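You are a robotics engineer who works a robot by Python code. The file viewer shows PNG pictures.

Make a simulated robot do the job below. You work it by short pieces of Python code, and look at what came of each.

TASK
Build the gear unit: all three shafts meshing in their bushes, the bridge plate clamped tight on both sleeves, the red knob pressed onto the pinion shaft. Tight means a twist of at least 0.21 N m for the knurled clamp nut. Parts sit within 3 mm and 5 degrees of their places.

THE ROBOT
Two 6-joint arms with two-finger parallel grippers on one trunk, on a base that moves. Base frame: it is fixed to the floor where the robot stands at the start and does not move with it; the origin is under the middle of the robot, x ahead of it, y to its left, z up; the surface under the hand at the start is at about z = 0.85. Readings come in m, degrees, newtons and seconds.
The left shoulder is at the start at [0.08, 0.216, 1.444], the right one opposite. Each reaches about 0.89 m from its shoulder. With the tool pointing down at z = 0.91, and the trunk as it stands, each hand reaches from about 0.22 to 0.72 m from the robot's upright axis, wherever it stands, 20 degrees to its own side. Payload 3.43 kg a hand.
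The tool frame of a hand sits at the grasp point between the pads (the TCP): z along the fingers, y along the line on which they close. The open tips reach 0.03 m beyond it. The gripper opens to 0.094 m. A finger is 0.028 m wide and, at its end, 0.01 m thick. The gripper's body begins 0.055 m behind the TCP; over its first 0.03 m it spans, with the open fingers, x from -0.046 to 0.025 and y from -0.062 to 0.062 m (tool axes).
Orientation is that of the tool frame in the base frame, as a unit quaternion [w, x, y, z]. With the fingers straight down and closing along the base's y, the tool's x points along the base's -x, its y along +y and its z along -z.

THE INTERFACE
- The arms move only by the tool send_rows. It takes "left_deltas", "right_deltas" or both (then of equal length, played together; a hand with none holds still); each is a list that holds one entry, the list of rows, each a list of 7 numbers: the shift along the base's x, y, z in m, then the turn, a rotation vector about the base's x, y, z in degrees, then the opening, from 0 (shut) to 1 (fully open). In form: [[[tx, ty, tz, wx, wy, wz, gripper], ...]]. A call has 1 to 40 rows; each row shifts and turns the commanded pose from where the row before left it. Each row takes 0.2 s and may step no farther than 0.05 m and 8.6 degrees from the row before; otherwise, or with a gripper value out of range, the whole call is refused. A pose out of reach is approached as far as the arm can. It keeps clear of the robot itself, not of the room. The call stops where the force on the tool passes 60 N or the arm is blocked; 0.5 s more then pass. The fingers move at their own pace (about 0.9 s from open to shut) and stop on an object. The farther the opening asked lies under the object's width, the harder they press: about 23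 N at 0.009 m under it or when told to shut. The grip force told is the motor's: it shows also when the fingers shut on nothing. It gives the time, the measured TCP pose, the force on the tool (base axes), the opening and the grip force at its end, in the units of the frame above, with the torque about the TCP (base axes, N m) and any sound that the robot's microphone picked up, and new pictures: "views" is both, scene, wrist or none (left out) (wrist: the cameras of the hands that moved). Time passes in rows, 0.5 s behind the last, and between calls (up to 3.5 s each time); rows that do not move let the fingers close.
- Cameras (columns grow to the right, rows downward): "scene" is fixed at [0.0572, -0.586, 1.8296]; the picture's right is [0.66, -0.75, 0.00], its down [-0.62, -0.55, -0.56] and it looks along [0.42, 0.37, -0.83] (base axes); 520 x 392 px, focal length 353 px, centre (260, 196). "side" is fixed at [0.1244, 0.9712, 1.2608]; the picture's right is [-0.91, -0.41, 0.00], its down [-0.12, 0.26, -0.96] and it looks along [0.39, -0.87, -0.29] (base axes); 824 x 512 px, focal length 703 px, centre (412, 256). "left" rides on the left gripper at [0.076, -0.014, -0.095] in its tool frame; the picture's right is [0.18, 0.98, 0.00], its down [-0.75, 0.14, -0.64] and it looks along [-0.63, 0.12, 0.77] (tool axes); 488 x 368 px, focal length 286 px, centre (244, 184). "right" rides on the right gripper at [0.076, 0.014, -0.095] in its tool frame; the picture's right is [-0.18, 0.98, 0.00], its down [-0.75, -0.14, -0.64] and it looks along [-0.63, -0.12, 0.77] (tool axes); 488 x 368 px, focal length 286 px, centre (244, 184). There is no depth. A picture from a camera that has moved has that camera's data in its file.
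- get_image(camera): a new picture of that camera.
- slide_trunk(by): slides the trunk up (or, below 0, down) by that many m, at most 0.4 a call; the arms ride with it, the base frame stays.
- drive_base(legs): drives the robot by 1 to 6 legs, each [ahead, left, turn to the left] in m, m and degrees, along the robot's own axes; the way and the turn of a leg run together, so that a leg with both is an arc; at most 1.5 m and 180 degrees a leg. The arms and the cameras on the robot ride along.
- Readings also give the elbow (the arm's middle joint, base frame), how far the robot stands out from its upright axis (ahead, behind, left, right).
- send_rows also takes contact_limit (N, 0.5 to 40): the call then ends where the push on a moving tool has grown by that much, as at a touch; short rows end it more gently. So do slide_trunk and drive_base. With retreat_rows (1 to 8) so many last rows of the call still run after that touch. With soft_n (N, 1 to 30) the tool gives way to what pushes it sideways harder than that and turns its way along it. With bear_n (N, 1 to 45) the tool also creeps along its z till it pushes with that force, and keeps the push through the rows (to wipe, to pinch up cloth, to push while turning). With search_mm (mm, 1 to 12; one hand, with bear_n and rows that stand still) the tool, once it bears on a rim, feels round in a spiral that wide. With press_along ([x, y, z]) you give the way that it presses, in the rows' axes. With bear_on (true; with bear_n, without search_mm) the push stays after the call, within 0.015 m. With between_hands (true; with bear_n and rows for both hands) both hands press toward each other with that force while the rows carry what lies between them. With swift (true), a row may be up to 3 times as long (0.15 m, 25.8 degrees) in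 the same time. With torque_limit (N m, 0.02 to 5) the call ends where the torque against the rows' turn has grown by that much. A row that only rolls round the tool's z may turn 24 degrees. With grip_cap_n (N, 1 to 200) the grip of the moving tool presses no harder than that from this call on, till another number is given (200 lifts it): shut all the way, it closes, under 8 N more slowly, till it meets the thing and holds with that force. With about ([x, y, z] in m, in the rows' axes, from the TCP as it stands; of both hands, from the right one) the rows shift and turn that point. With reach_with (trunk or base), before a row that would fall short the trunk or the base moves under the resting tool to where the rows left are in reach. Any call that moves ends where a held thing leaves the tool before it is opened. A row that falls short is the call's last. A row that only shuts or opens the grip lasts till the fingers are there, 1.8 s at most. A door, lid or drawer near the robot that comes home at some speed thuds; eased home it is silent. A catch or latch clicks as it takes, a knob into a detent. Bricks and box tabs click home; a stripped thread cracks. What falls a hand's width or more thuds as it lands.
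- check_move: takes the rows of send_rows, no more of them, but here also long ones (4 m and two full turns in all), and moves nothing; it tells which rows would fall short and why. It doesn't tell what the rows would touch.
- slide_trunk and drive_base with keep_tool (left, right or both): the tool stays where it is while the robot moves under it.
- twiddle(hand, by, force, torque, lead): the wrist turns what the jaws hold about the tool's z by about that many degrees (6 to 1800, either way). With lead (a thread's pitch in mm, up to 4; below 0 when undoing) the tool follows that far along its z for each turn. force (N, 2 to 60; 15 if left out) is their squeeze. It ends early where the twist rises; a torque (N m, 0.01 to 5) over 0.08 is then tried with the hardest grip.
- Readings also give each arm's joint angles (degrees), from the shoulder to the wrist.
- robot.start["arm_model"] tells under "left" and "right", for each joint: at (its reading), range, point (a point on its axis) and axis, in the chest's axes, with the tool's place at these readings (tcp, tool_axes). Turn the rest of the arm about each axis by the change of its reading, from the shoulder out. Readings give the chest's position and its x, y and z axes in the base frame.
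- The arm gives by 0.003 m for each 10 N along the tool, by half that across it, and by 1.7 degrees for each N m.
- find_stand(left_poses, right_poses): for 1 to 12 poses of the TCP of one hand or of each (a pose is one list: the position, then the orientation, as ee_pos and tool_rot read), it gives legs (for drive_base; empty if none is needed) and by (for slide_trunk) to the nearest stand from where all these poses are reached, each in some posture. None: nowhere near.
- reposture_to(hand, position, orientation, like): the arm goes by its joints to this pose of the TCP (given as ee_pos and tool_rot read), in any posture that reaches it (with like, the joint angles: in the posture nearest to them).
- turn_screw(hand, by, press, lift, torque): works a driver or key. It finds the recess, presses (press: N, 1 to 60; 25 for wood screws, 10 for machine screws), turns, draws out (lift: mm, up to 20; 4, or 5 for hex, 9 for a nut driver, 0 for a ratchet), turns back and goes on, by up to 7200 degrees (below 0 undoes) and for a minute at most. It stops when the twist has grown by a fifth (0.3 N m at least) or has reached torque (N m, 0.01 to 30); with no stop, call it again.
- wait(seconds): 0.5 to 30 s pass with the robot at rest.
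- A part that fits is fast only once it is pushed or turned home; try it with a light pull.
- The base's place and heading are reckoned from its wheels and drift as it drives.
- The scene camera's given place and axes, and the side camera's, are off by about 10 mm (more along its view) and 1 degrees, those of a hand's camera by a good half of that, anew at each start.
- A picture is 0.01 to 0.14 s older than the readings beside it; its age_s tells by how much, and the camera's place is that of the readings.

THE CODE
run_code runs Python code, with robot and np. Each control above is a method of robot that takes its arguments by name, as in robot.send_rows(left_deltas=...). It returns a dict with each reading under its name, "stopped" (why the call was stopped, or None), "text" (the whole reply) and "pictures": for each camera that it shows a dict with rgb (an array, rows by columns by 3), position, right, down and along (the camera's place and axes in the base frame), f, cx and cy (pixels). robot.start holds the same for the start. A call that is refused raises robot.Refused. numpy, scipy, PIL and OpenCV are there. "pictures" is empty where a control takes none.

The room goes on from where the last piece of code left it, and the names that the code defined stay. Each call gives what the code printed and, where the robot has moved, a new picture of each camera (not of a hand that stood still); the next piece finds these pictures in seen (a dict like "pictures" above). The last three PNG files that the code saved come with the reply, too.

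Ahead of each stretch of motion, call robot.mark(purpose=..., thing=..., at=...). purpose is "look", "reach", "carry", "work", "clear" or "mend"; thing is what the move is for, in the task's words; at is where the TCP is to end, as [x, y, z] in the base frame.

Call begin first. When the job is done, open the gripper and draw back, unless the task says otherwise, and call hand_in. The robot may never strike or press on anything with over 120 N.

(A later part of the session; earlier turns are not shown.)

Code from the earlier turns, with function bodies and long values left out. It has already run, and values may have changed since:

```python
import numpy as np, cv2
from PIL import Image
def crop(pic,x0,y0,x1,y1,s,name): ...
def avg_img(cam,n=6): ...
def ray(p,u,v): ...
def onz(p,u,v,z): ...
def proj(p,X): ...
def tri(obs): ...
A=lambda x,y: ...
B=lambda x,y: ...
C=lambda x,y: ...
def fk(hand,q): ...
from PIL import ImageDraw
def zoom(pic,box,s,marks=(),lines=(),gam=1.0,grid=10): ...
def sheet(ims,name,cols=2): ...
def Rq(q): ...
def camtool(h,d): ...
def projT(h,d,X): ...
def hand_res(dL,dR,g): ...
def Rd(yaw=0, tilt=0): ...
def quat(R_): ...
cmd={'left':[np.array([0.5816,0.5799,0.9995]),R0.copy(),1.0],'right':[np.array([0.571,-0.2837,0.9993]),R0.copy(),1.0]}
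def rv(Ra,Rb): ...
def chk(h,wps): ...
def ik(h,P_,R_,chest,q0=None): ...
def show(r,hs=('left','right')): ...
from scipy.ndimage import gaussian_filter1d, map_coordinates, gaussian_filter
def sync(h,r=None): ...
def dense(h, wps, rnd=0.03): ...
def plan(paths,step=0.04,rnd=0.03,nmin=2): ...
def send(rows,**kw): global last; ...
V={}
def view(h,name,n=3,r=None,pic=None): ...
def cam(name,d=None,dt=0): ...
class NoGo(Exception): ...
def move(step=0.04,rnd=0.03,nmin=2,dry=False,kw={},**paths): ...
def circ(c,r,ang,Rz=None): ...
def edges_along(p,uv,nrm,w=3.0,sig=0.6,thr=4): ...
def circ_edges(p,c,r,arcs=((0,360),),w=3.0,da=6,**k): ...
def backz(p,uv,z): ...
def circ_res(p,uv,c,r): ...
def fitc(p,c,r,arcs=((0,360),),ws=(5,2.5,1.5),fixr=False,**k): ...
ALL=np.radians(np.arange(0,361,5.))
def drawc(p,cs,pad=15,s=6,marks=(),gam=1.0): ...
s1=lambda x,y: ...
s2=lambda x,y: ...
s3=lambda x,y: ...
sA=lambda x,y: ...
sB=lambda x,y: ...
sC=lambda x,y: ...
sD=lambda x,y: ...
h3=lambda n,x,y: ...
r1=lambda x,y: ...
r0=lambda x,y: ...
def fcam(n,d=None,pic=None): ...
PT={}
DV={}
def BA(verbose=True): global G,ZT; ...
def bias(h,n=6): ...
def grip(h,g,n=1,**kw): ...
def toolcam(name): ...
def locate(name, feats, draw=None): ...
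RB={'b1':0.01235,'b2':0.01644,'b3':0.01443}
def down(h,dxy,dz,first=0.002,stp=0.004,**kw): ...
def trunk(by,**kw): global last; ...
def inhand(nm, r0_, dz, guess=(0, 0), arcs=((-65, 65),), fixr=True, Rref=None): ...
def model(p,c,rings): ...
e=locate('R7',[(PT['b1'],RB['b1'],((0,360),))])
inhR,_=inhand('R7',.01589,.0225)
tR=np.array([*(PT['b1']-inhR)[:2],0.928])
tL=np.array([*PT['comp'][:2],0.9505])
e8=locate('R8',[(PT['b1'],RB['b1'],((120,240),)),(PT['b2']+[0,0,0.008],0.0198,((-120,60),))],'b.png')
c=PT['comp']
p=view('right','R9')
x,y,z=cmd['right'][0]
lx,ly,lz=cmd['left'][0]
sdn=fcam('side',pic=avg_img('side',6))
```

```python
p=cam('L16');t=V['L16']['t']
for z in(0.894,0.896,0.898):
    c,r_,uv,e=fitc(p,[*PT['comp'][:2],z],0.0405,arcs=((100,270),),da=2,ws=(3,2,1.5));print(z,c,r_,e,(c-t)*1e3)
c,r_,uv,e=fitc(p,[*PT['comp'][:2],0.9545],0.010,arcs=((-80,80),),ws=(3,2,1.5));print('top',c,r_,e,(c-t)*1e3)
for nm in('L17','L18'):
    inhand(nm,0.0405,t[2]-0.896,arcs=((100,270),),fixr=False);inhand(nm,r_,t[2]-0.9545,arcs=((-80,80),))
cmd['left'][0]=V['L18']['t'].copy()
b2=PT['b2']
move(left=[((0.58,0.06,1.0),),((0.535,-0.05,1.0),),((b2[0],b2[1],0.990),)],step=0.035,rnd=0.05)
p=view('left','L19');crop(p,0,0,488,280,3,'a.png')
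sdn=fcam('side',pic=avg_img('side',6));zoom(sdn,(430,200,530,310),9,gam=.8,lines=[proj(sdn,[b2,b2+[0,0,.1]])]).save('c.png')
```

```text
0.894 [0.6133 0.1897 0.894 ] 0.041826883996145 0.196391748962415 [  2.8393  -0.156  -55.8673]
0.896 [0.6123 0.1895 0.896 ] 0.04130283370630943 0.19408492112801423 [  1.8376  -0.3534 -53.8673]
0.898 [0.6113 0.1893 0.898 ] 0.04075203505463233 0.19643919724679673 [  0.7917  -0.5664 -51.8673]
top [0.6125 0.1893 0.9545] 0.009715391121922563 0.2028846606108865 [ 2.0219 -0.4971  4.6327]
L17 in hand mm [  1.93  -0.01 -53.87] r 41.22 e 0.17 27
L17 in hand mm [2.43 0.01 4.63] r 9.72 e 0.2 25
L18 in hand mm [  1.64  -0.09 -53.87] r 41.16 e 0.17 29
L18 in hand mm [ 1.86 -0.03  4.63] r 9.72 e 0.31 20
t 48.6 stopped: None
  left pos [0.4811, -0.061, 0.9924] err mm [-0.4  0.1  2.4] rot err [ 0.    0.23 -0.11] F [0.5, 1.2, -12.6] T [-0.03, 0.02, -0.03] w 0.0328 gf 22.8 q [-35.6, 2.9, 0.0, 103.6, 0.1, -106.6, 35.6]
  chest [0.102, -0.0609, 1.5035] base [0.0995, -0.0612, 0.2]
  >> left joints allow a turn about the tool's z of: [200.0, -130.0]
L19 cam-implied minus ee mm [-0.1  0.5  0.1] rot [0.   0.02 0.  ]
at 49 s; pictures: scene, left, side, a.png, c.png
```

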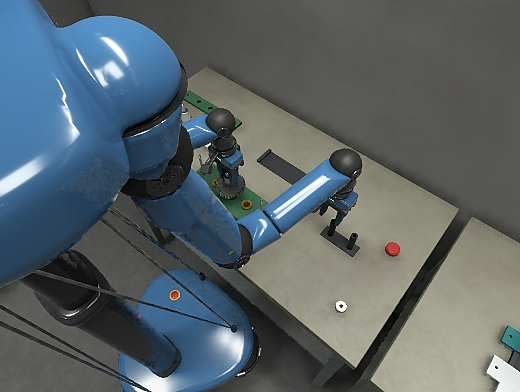

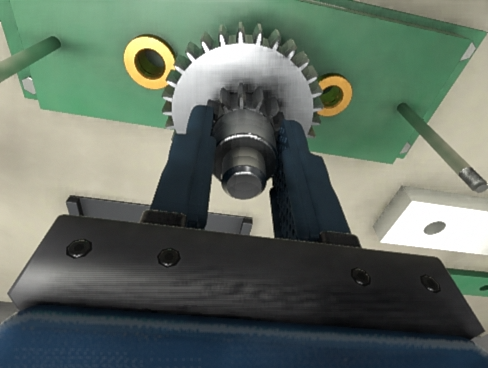

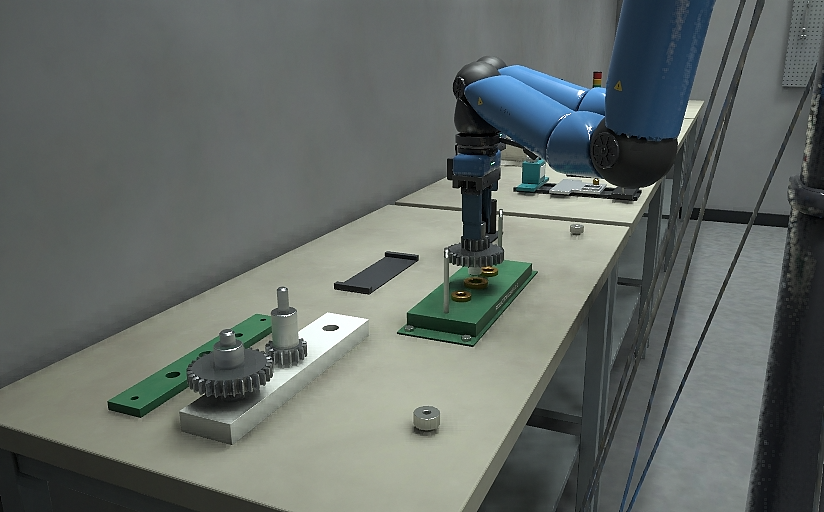

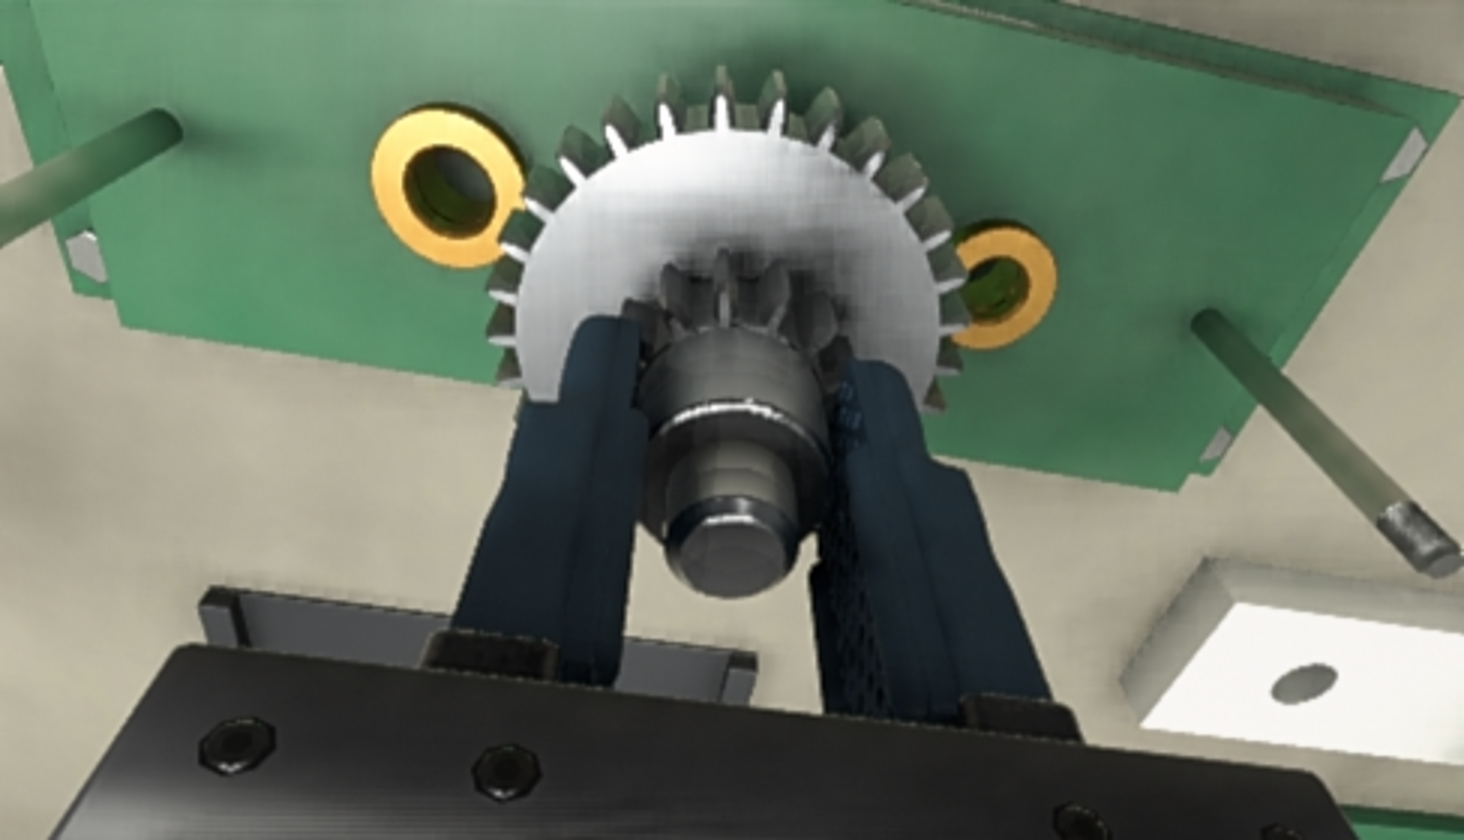

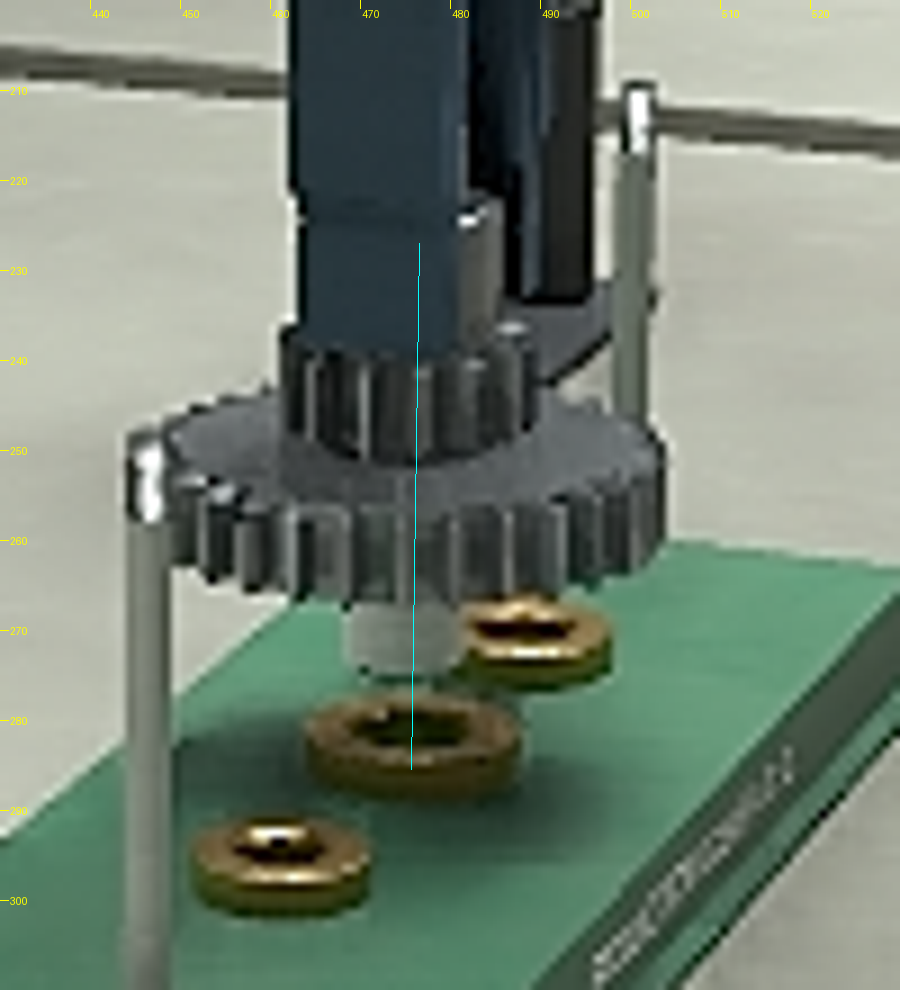

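```python
BT=np.array([0,0,0.008]);RI={'b1':0.0094,'b2':0.0124,'b3':0.0109}
p=cam('L19')
for k,arcs in(('b3',((0,360),)),('b1',((-10,190),))):
    c,r_,uv,e=fitc(p,PT[k]+BT,RI[k],arcs=arcs,ws=(3,2,1.5));print(k,c,r_,e,(c-PT[k])*1e3)
e19=locate('L19',[(PT['b3']+BT,RI['b3'],((0,360),)),(PT['b1']+BT,RI['b1'],((-10,190),))],'b.png')
inhL,_=inhand('L19',0.04125,0.0539,arcs=((100,270),))
print('shaft minus bush',(e19+inhL-PT['b2'])*1e3)
```

```text
b3 [ 0.482  -0.1272  0.8821] 0.010731326244900847 0.11088556290566462 [0.4423 0.2134 8.    ]
b1 [0.4814 0.0083 0.8823] 0.009220721963295885 0.1465062925826809 [-0.2527  0.1179  8.    ]
located L19 shift [-0.39 -0.16  0.36] rms 0.33 [60, 32] tool at [ 0.4807 -0.0609  0.9928] minus cmd [-0.86  0.12  2.8 ]
L19 in hand mm [  1.76  -0.02 -53.9 ] r 41.25 e 0.16 29
shaft minus bush [ 0.9067  0.1025 64.7316]
at 49 s; pictures: b.png
```

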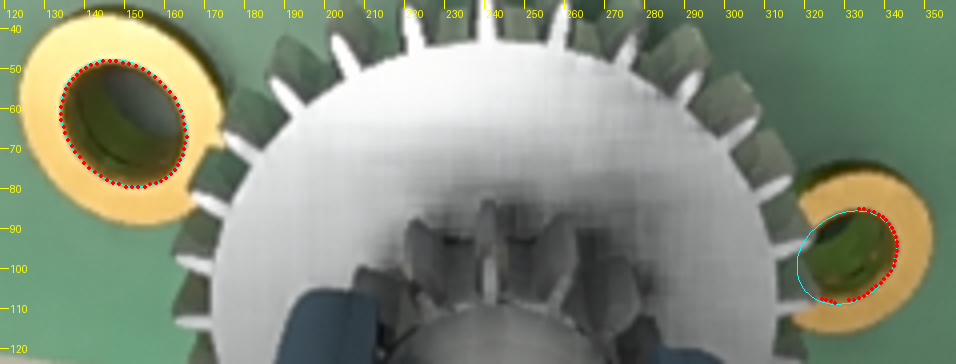

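```python
RI={'b1':0.00922,'b2':0.0122,'b3':0.01073}
cmd['left'][0]=e19.copy()
r=down('left',(-0.001,-0.0001),0.041,first=0.004,contact_limit=12)
p=view('left','L20');crop(p,0,0,488,280,3,'a.png')
sdn=fcam('side',pic=avg_img('side',4));zoom(sdn,(430,200,530,310),9,gam=.8).save('c.png')
```

```text
t 51.4 stopped: stopped in row 11 (left hand): the force on the tool changed by as much as was asked; the commanded pose now lies on the row's line, as far along as the tool got
  left pos [0.4809, -0.0595, 0.9594] err mm [1.2 1.5 7.6] rot err [ 0.11  0.46 -0.  ] F [-1.1, 0.6, -11.1] T [0.02, 0.02, 0.0] w 0.0328 gf 23.3 q [-35.7, 2.2, 0.0, 98.3, 0.1, -100.8, 35.7]
  chest [0.1022, -0.0613, 1.5034] base [0.0997, -0.0613, 0.2]
  >> left joints allow a turn about the tool's z of: [200.0, -130.0] | stopped in row 11 (left hand): the force on the tool changed by as much as was asked; the commanded pose now lies on the row's line, as far along as the tool got
L20 cam-implied minus ee mm [-1.1  0.  -0.8] rot [ 0.03 -0.1  -0.18]
at 51 s; pictures: scene, left, side, a.png, c.png
```

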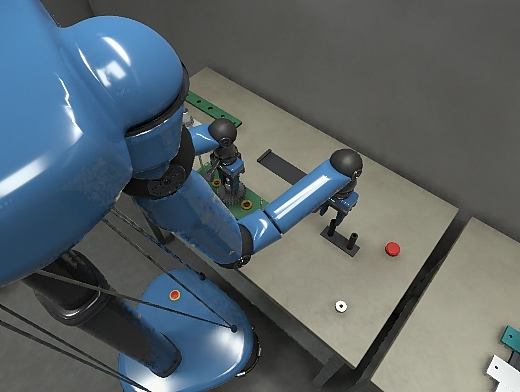

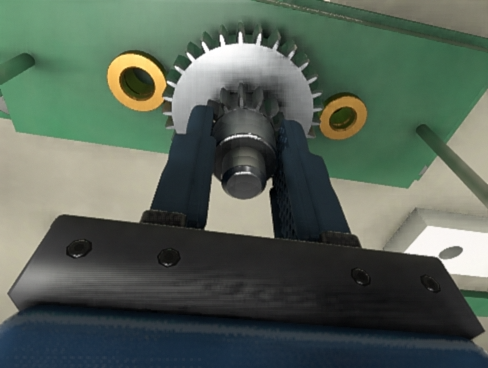

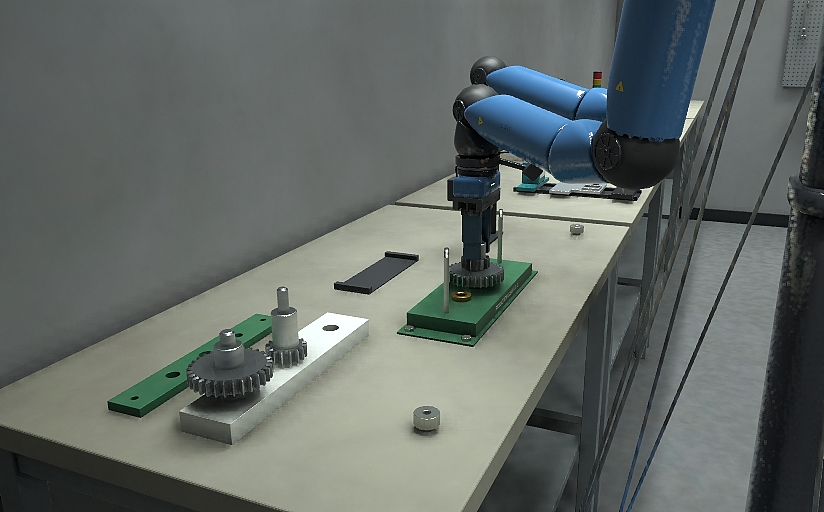

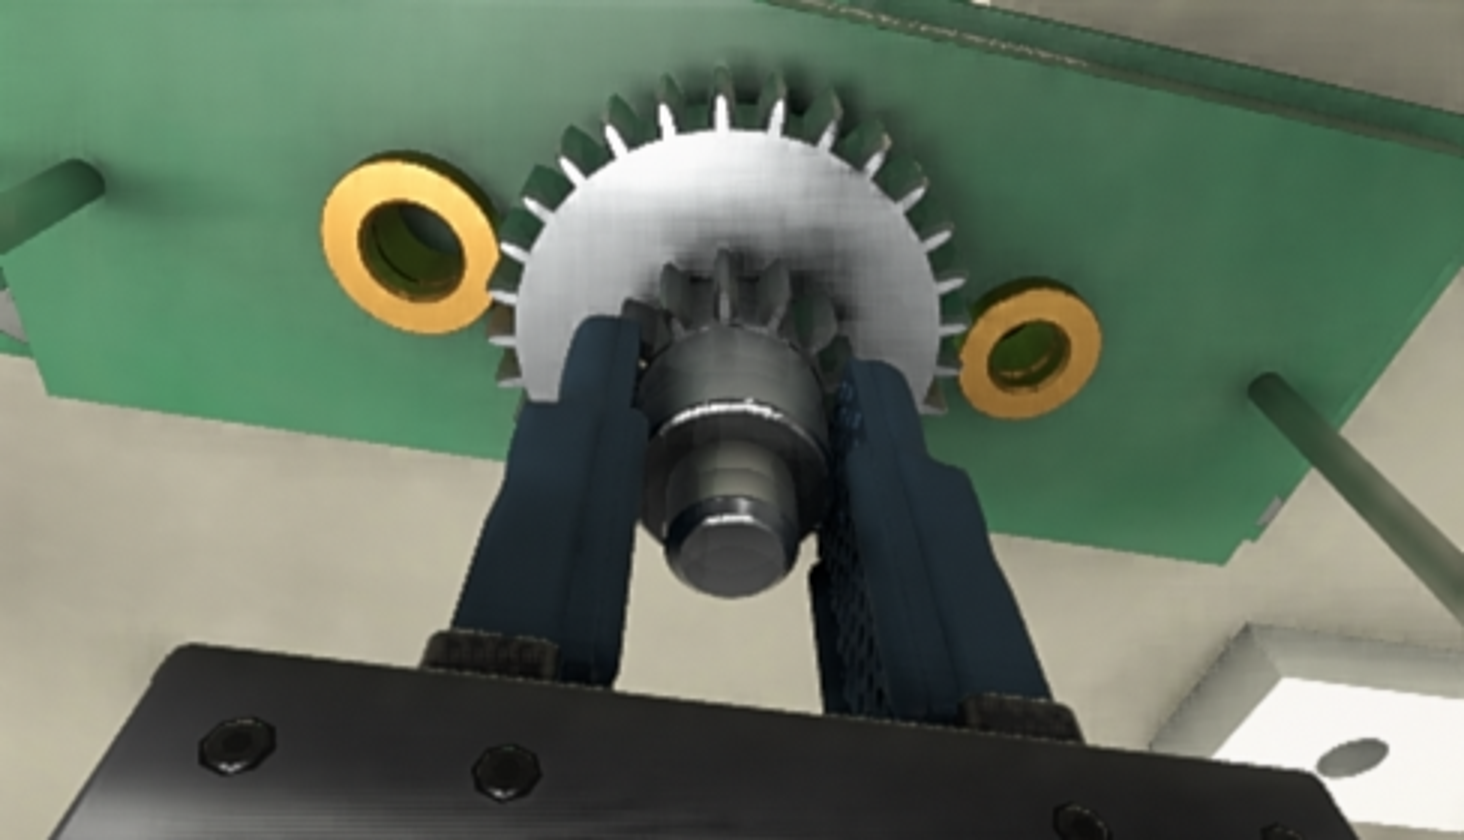

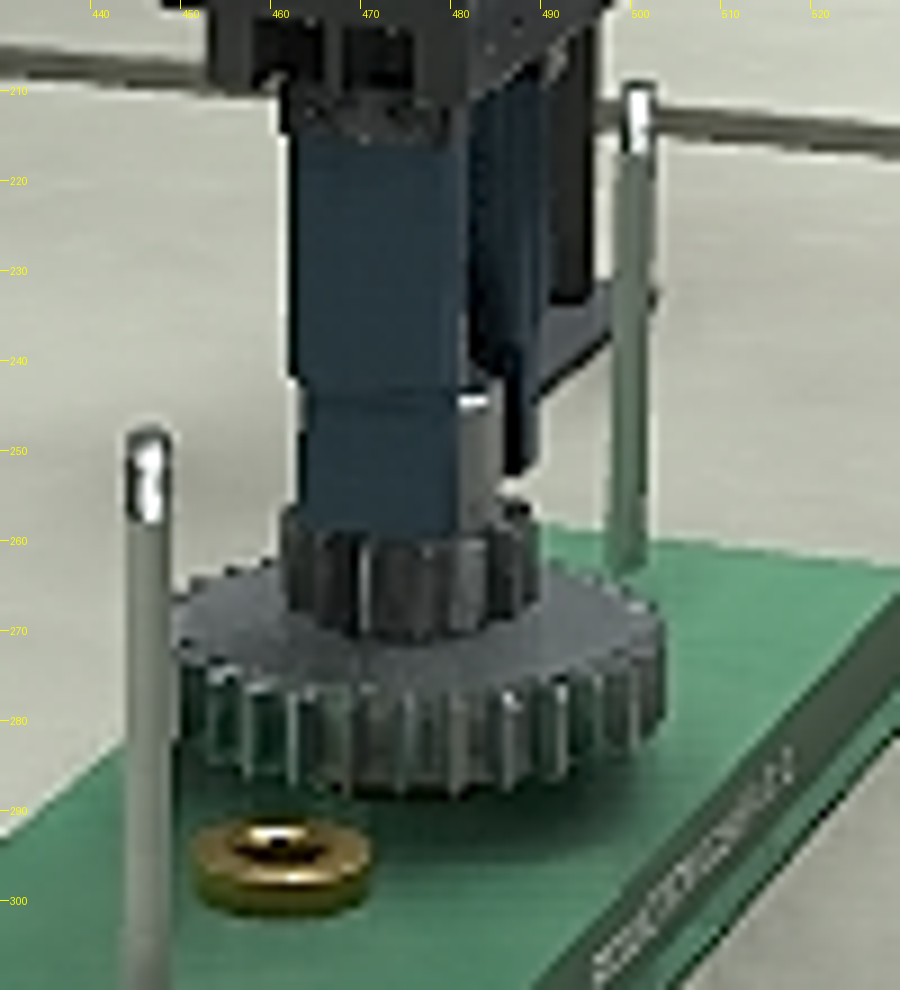

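```python
send({'left':[[0,0,-0.0035,0,0,0,0.0],[0,0,0,0,0,0,0.0],[0,0,0,0,0,0,0.5]]})
sync('left');x,y,z=cmd['left'][0]
pp=PT['pinion']
robot.mark(purpose='reach',thing='pinion shaft',at=[float(pp[0]),float(pp[1]),0.943])
move(left=[((x,y,1.012),)],step=0.03)
p=view('left','L21');crop(p,0,0,488,280,3,'a.png')
move(left=[((0.56,0.04,1.02),),((0.59,0.285,1.02),None,0.56)],rnd=0.06)
p=view('left','L22');crop(p,0,0,488,280,3,'b.png')
sdn=fcam('side',pic=avg_img('side',4));zoom(sdn,(430,200,530,310),9,gam=.8).save('c.png')
```

```text
t 53.5 stopped: None
  left pos [0.4812, -0.0612, 0.9536] err mm [ 0.3 -1.7 -2.3] rot err [ 0.11  0.11 -0.11] F [-0.4, -1.9, 0.1] T [-0.03, 0.02, 0.03] w 0.0469 gf 0.9 q [-35.6, 2.2, 0.0, 97.5, 0.0, -99.8, 35.6]
  chest [0.1011, -0.0605, 1.5027] base [0.0996, -0.0613, 0.2]
  >> left joints allow a turn about the tool's z of: [200.0, -130.0]
t 54.7 stopped: None
  left pos [0.4812, -0.0598, 1.012] err mm [0.  1.4 0. ] rot err [ 0.11  0.11 -0.11] F [0.2, 0.2, 0.0] T [0.0, 0.02, -0.03] w 0.0469 gf 0.0 q [-35.7, 3.4, 0.0, 106.6, -0.1, -110.2, 35.6]
  chest [0.1014, -0.0603, 1.5026] base [0.0996, -0.0613, 0.2]
  >> left joints allow a turn about the tool's z of: [200.0, -130.0]
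L21 cam-implied minus ee mm [-0.6 -0.2  1.1] rot [-0.03 -0.14 -0.07]
t 57.7 stopped: None
  left pos [0.5907, 0.2864, 1.0211] err mm [0.7 1.4 1.1] rot err [ 0.   -0.   -0.11] F [0.3, 0.2, 0.1] T [-0.01, 0.01, 0.01] w 0.0521 gf 0.0 q [17.9, 13.0, 0.0, 95.9, 0.0, -108.8, -17.9]
  chest [0.1012, -0.0604, 1.5026] base [0.0996, -0.0613, 0.2]
  >> left joints allow a turn about the tool's z of: [150.0, -190.0]
L22 cam-implied minus ee mm [-2.3 -0.   0.4] rot [ 0.   -0.05 -0.13]
at 58 s; pictures: scene, left, side, a.png, b.png, c.png
```

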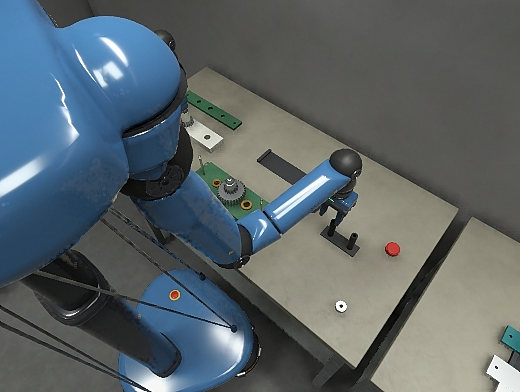

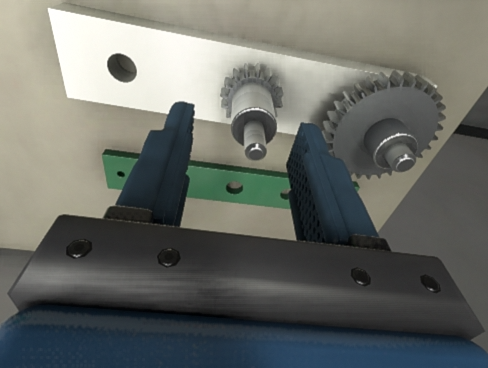

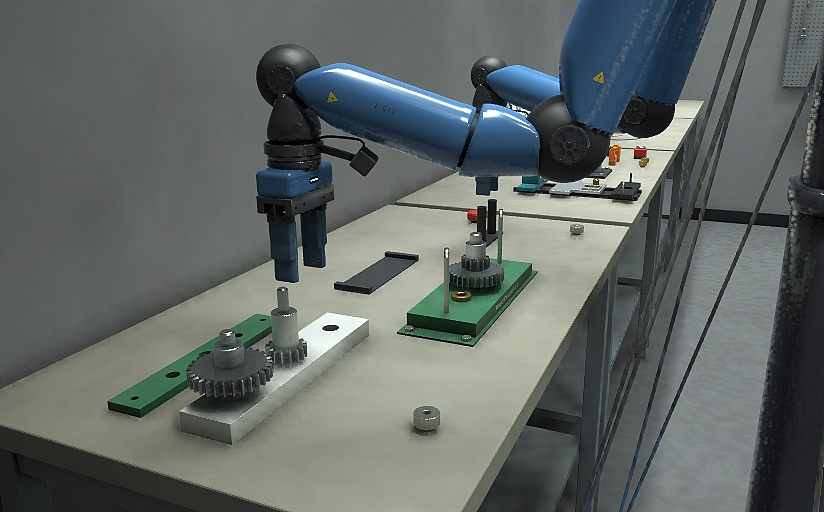

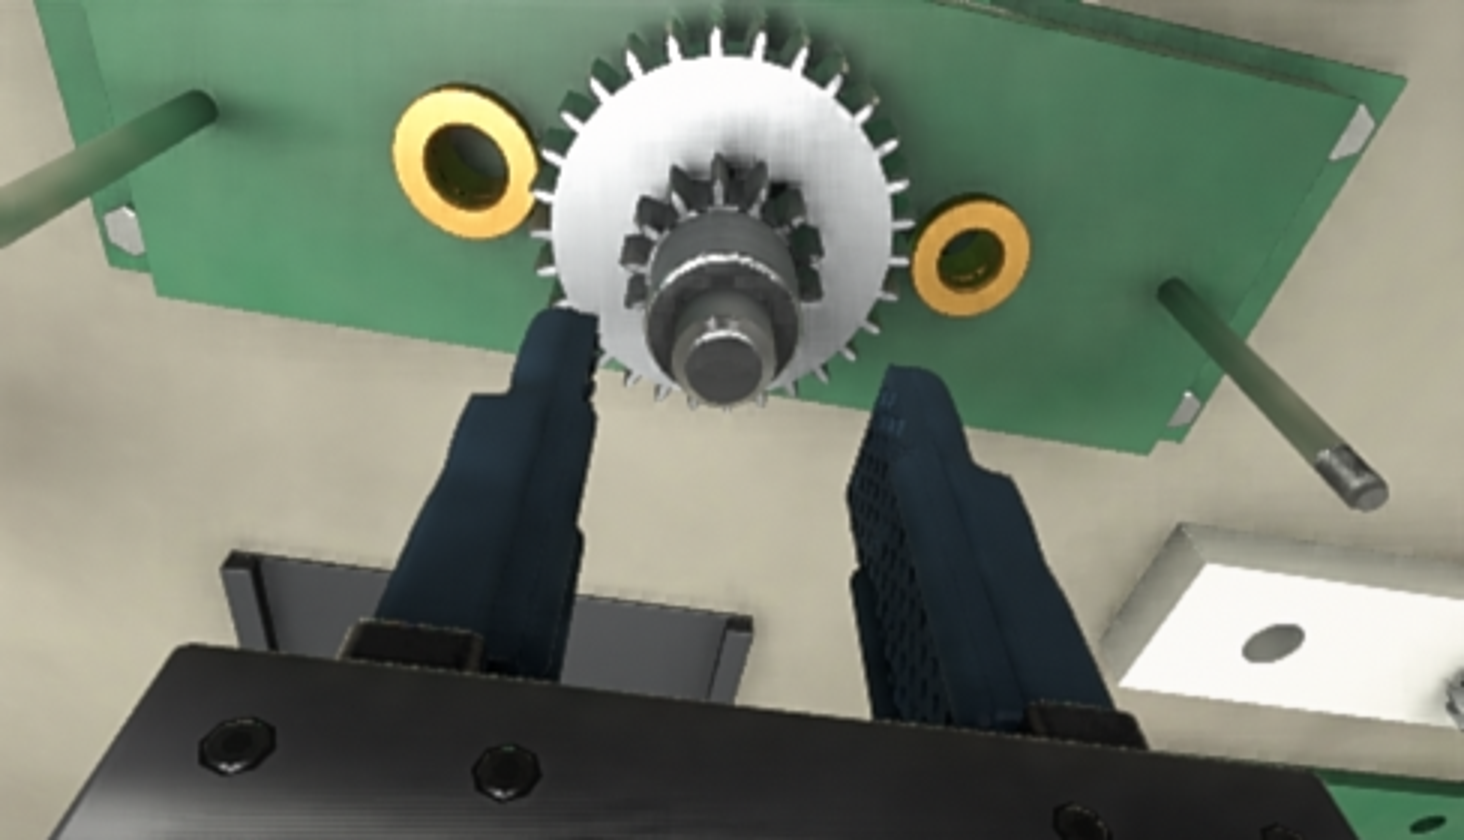

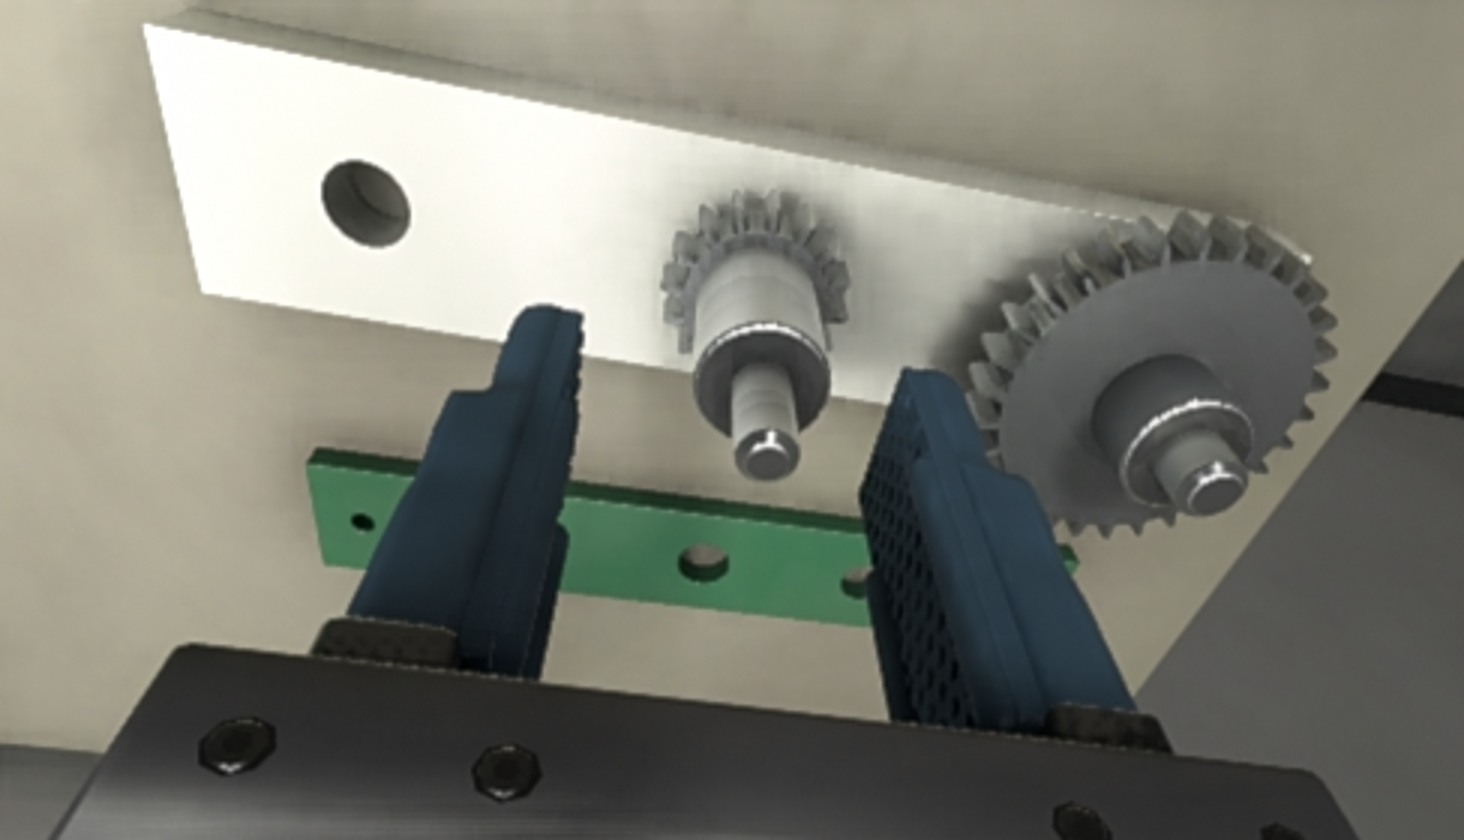

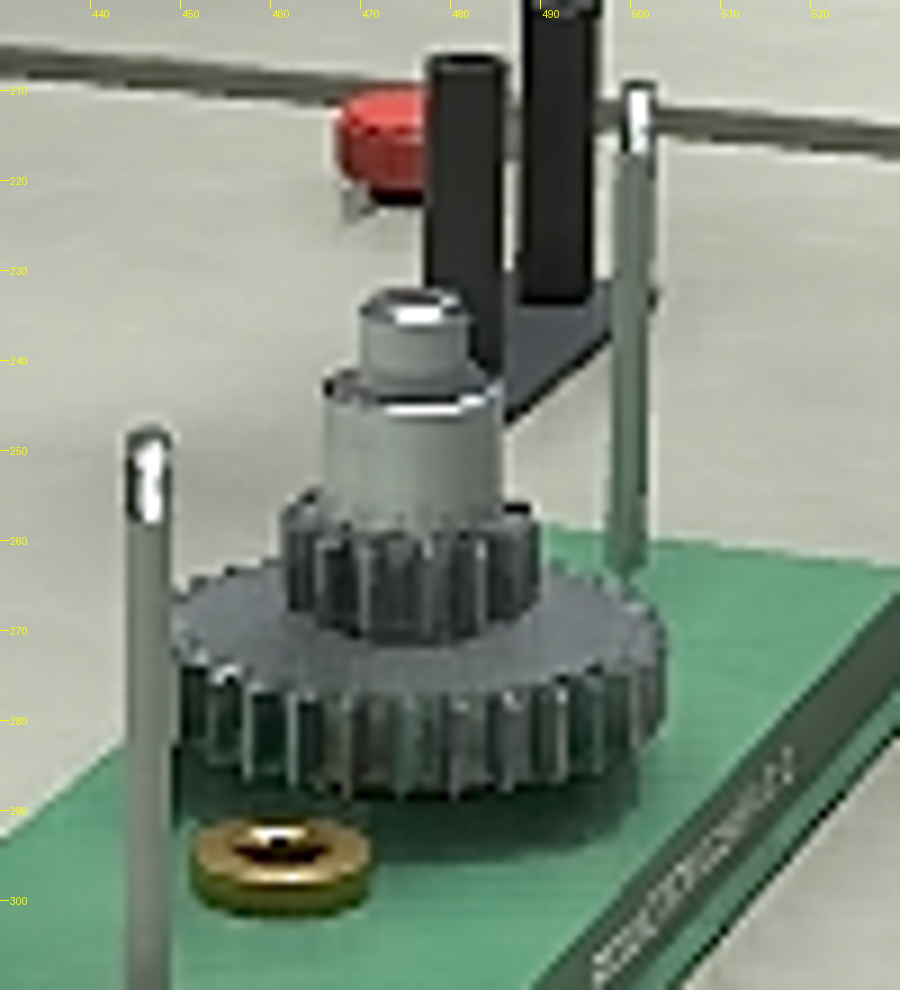

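```python
def rect(p,c,z,half=0.056,n=700,teeth=None,gam=0.9):
    # top view: base +x up, base +y to the left
    g=np.linspace(half,-half,n);X=np.stack([c[0]+g[:,None]+0*g[None],c[1]+g[None]+0*g[:,None],np.full((n,n),z)],-1)
    uv=proj(p,X.reshape(-1,3)).reshape(n,n,2)
    a=np.stack([map_coordinates(np.asarray(p['rgb'],float)[...,k],[uv[...,1]-.5,uv[...,0]-.5],order=3) for k in range(3)],-1)
    im=Image.fromarray((255*(np.clip(a,0,255)/255)**gam).astype(np.uint8));d=ImageDraw.Draw(im)
    to=lambda r_,an:(n/2-r_*np.sin(an)*n/2/half,n/2-r_*np.cos(an)*n/2/half)
    for N,ph,r0_,r1_ in (teeth or []):
        for k in range(N):
            an=np.radians(ph+360*k/N);d.line([to(r0_,an),to(r1_,an)],fill='red')
        d.line([to(r0_,an) for an in ALL],fill='cyan')
    return im
def phase(p,c,z,rs,N,arc):
    an=np.radians(np.arange(arc[0],arc[1],0.25));g=np.asarray(p['rgb'],float).mean(2);pr=0
    for r_ in rs:
        uv=proj(p,circ([c[0],c[1],z],r_,an));pr=pr+map_coordinates(g,[uv[:,1]-.5,uv[:,0]-.5],order=1)/len(rs)
    pr=pr-gaussian_filter1d(pr,360/N*4*0.6);w=np.hanning(len(pr))
    best=max(range(max(8,N-6),N+7),key=lambda k:abs(np.sum(pr*w*np.exp(-1j*k*an))))
    z_=np.sum(pr*w*np.exp(-1j*N*an));return (-np.degrees(np.angle(z_))/N)%(360/N),best,abs(z_)/w.sum()
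e21=locate('L21',[(PT['b3']+BT,RI['b3'],((0,360),)),(PT['b1']+BT,RI['b1'],((0,360),))])
p=cam('L21',dt=DV['L21'])
for z in(0.902,0.904,0.906): print(z,fitc(p,[*PT['b2'][:2],z],0.04125,arcs=((70,290),),da=2,ws=(3,2,1.5))[:2])
phC=phase(p,PT['b2'],0.904,(0.0425,0.0435,0.0445),30,(60,300));print('comp large',phC)
ims=[rect(p,PT['b2'],0.904,teeth=[(30,phC[0],0.04125,0.048)]),rect(p,PT['b2'],0.925,half=0.035,teeth=[(14,phC[0]+12*np.round((190-phC[0])/12),0.01725,0.024)])]
p=cam('L22')
cP,r_,uv,e=fitc(p,[*PT['pinion'][:2],0.940],0.0163,arcs=((-90,-35),(35,90)),ws=(3,2,1.5));print('pinion hub',cP,r_,e)
cP2,r_,uv,e=fitc(p,[*PT['pinion'][:2],0.9685],0.007,arcs=((-90,90),),ws=(3,2,1.5));print('pinion top',cP2,r_,e)
cH,r_,uv,e=fitc(p,[*PT['comp'][:2],0.875],0.011,ws=(3,2,1.5));print('rack hole',cH,r_,e)
ims+=[rect(p,PT['pinion'],0.896,half=0.035),rect(p,PT['wheel'],0.917)]
sheet(ims,'a.png')
```

```text
located L21 shift [-1.25 -0.45  0.9 ] rms 0.18 [60, 60] tool at [ 0.4796 -0.0604  1.0134] minus cmd [-1.55  0.84  1.43]
0.902 (array([ 0.4826, -0.0611,  0.902 ]), np.float64(0.04197772097003236))
0.904 (array([ 0.4818, -0.0612,  0.904 ]), np.float64(0.04157916509484495))
0.906 (array([ 0.4811, -0.0614,  0.906 ]), np.float64(0.04118085540116458))
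comp large (np.float64(0.253939619745701), 30, np.float64(37.36013424107379))
pinion hub [0.6118 0.2984 0.94  ] 0.016293927482363114 0.1622150179402334
pinion top [0.6122 0.2987 0.9685] 0.0070247154231361415 0.1798885768690021
rack hole [0.6118 0.1884 0.875 ] 0.011805619130559544 0.11368049584367206
at 58 s; pictures: a.png
```

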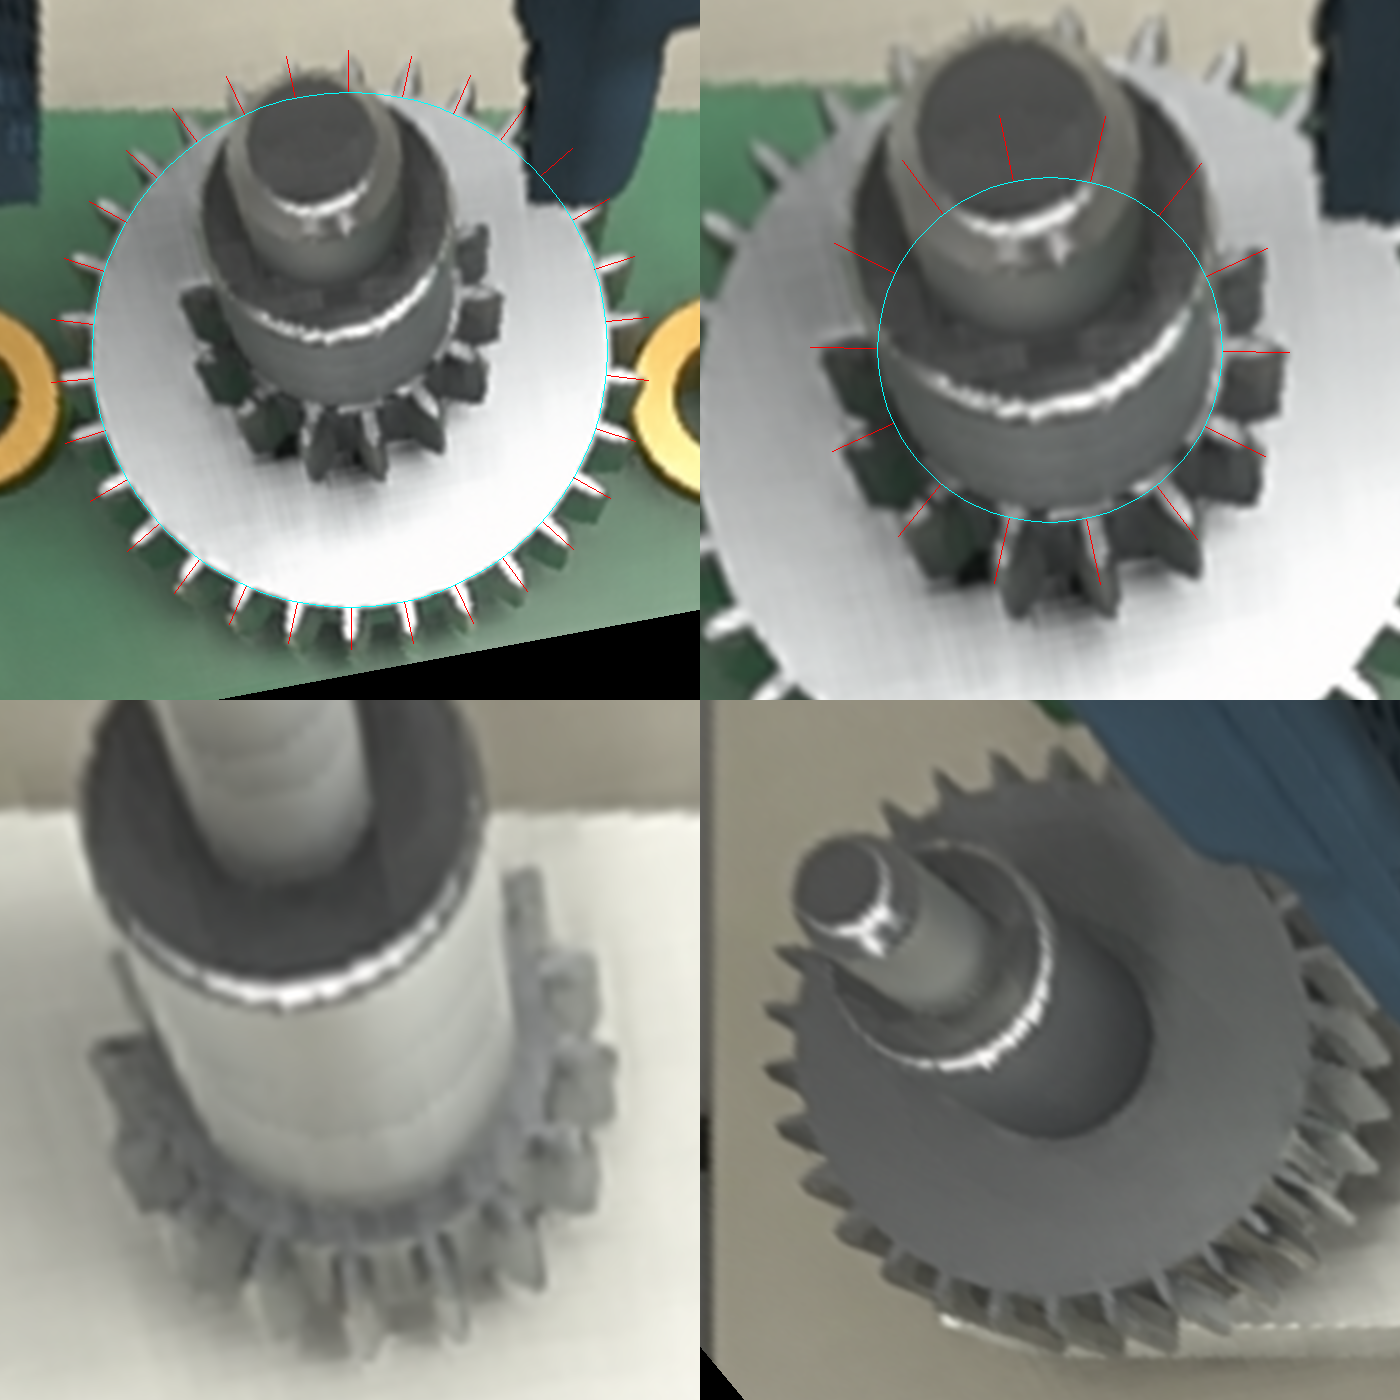

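```python
cmd['left'][0]=V['L22']['t'].copy()
tL=np.array([cP[0],cP[1],0.945])
move(left=[(tL+[0,0,0.055],),(tL,None,0.54)],step=0.025,rnd=0.02)
p=view('left','L23');t=V['L23']['t']
ih,i1=inhand('L23',0.0163,t[2]-0.940,arcs=((60,300),))
assert np.abs(ih[:2]).max()<0.0035
robot.mark(purpose='carry',thing='pinion shaft',at=[float(PT['b1'][0]),float(PT['b1'][1]),0.953])
grip('left',0.0)
x,y,z=cmd['left'][0];b1=PT['b1']
move(left=[((x,y,z+0.055),),((0.56,0.10,1.003),),((0.53,0.012,1.0),),((b1[0],b1[1],0.988),)],step=0.035,rnd=0.025)
p=view('left','L24');crop(p,0,0,488,280,3,'a.png');i1.save('b.png')
sdn=fcam('side',pic=avg_img('side',6));zoom(sdn,(420,210,520,320),9,gam=.8,lines=[proj(sdn,[b1,b1+[0,0,.1]])]).save('c.png')
```

```text
t 59.3 stopped: None
  left pos [0.6126, 0.2967, 0.9424] err mm [ 0.8 -1.7 -2.6] rot err [ 0.    0.11 -0.11] F [0.0, -0.6, -0.8] T [0.0, 0.02, 0.03] w 0.0521 gf 0.1 q [18.3, 15.9, 0.0, 77.8, 0.0, -93.7, -18.3]
  chest [0.1016, -0.0602, 1.5026] base [0.0996, -0.0613, 0.2]
  >> left joints allow a turn about the tool's z of: [150.0, -190.0]
L23 cam-implied minus ee mm [-0.8  1.4  0.5] rot [ 0.03 -0.06 -0.07]
L23 in hand mm [ 1.41  1.75 -2.67] r 16.3 e 0.37 26
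t 60.3 stopped: None
  left pos [0.6121, 0.2968, 0.9429] err mm [ 0.3 -1.6 -2.1] rot err [ 0.11 -0.   -0.11] F [-0.2, 0.9, 1.0] T [0.01, 0.01, 0.03] w 0.0328 gf 23.3 q [18.3, 15.9, 0.0, 77.9, -0.1, -93.8, -18.3]
  chest [0.1012, -0.0602, 1.5027] base [0.0996, -0.0612, 0.2]
  >> left joints allow a turn about the tool's z of: [150.0, -190.0]
t 63.6 stopped: None
  left pos [0.4809, 0.0081, 0.9867] err mm [-0.8 -0.1 -1.3] rot err [ 0.11  0.11 -0.11] F [0.2, -0.9, -5.9] T [0.01, 0.0, 0.03] w 0.0328 gf 23.3 q [-26.1, -2.7, 0.0, 108.9, -0.1, -106.2, 26.0]
  chest [0.1013, -0.0603, 1.5031] base [0.0995, -0.0612, 0.2]
  >> left joints allow a turn about the tool's z of: [190.0, -140.0]
L24 cam-implied minus ee mm [ 0.5 -1.9  0.9] rot [-0.1  -0.04  0.06]
at 64 s; pictures: scene, left, side, a.png, b.png, c.png
```

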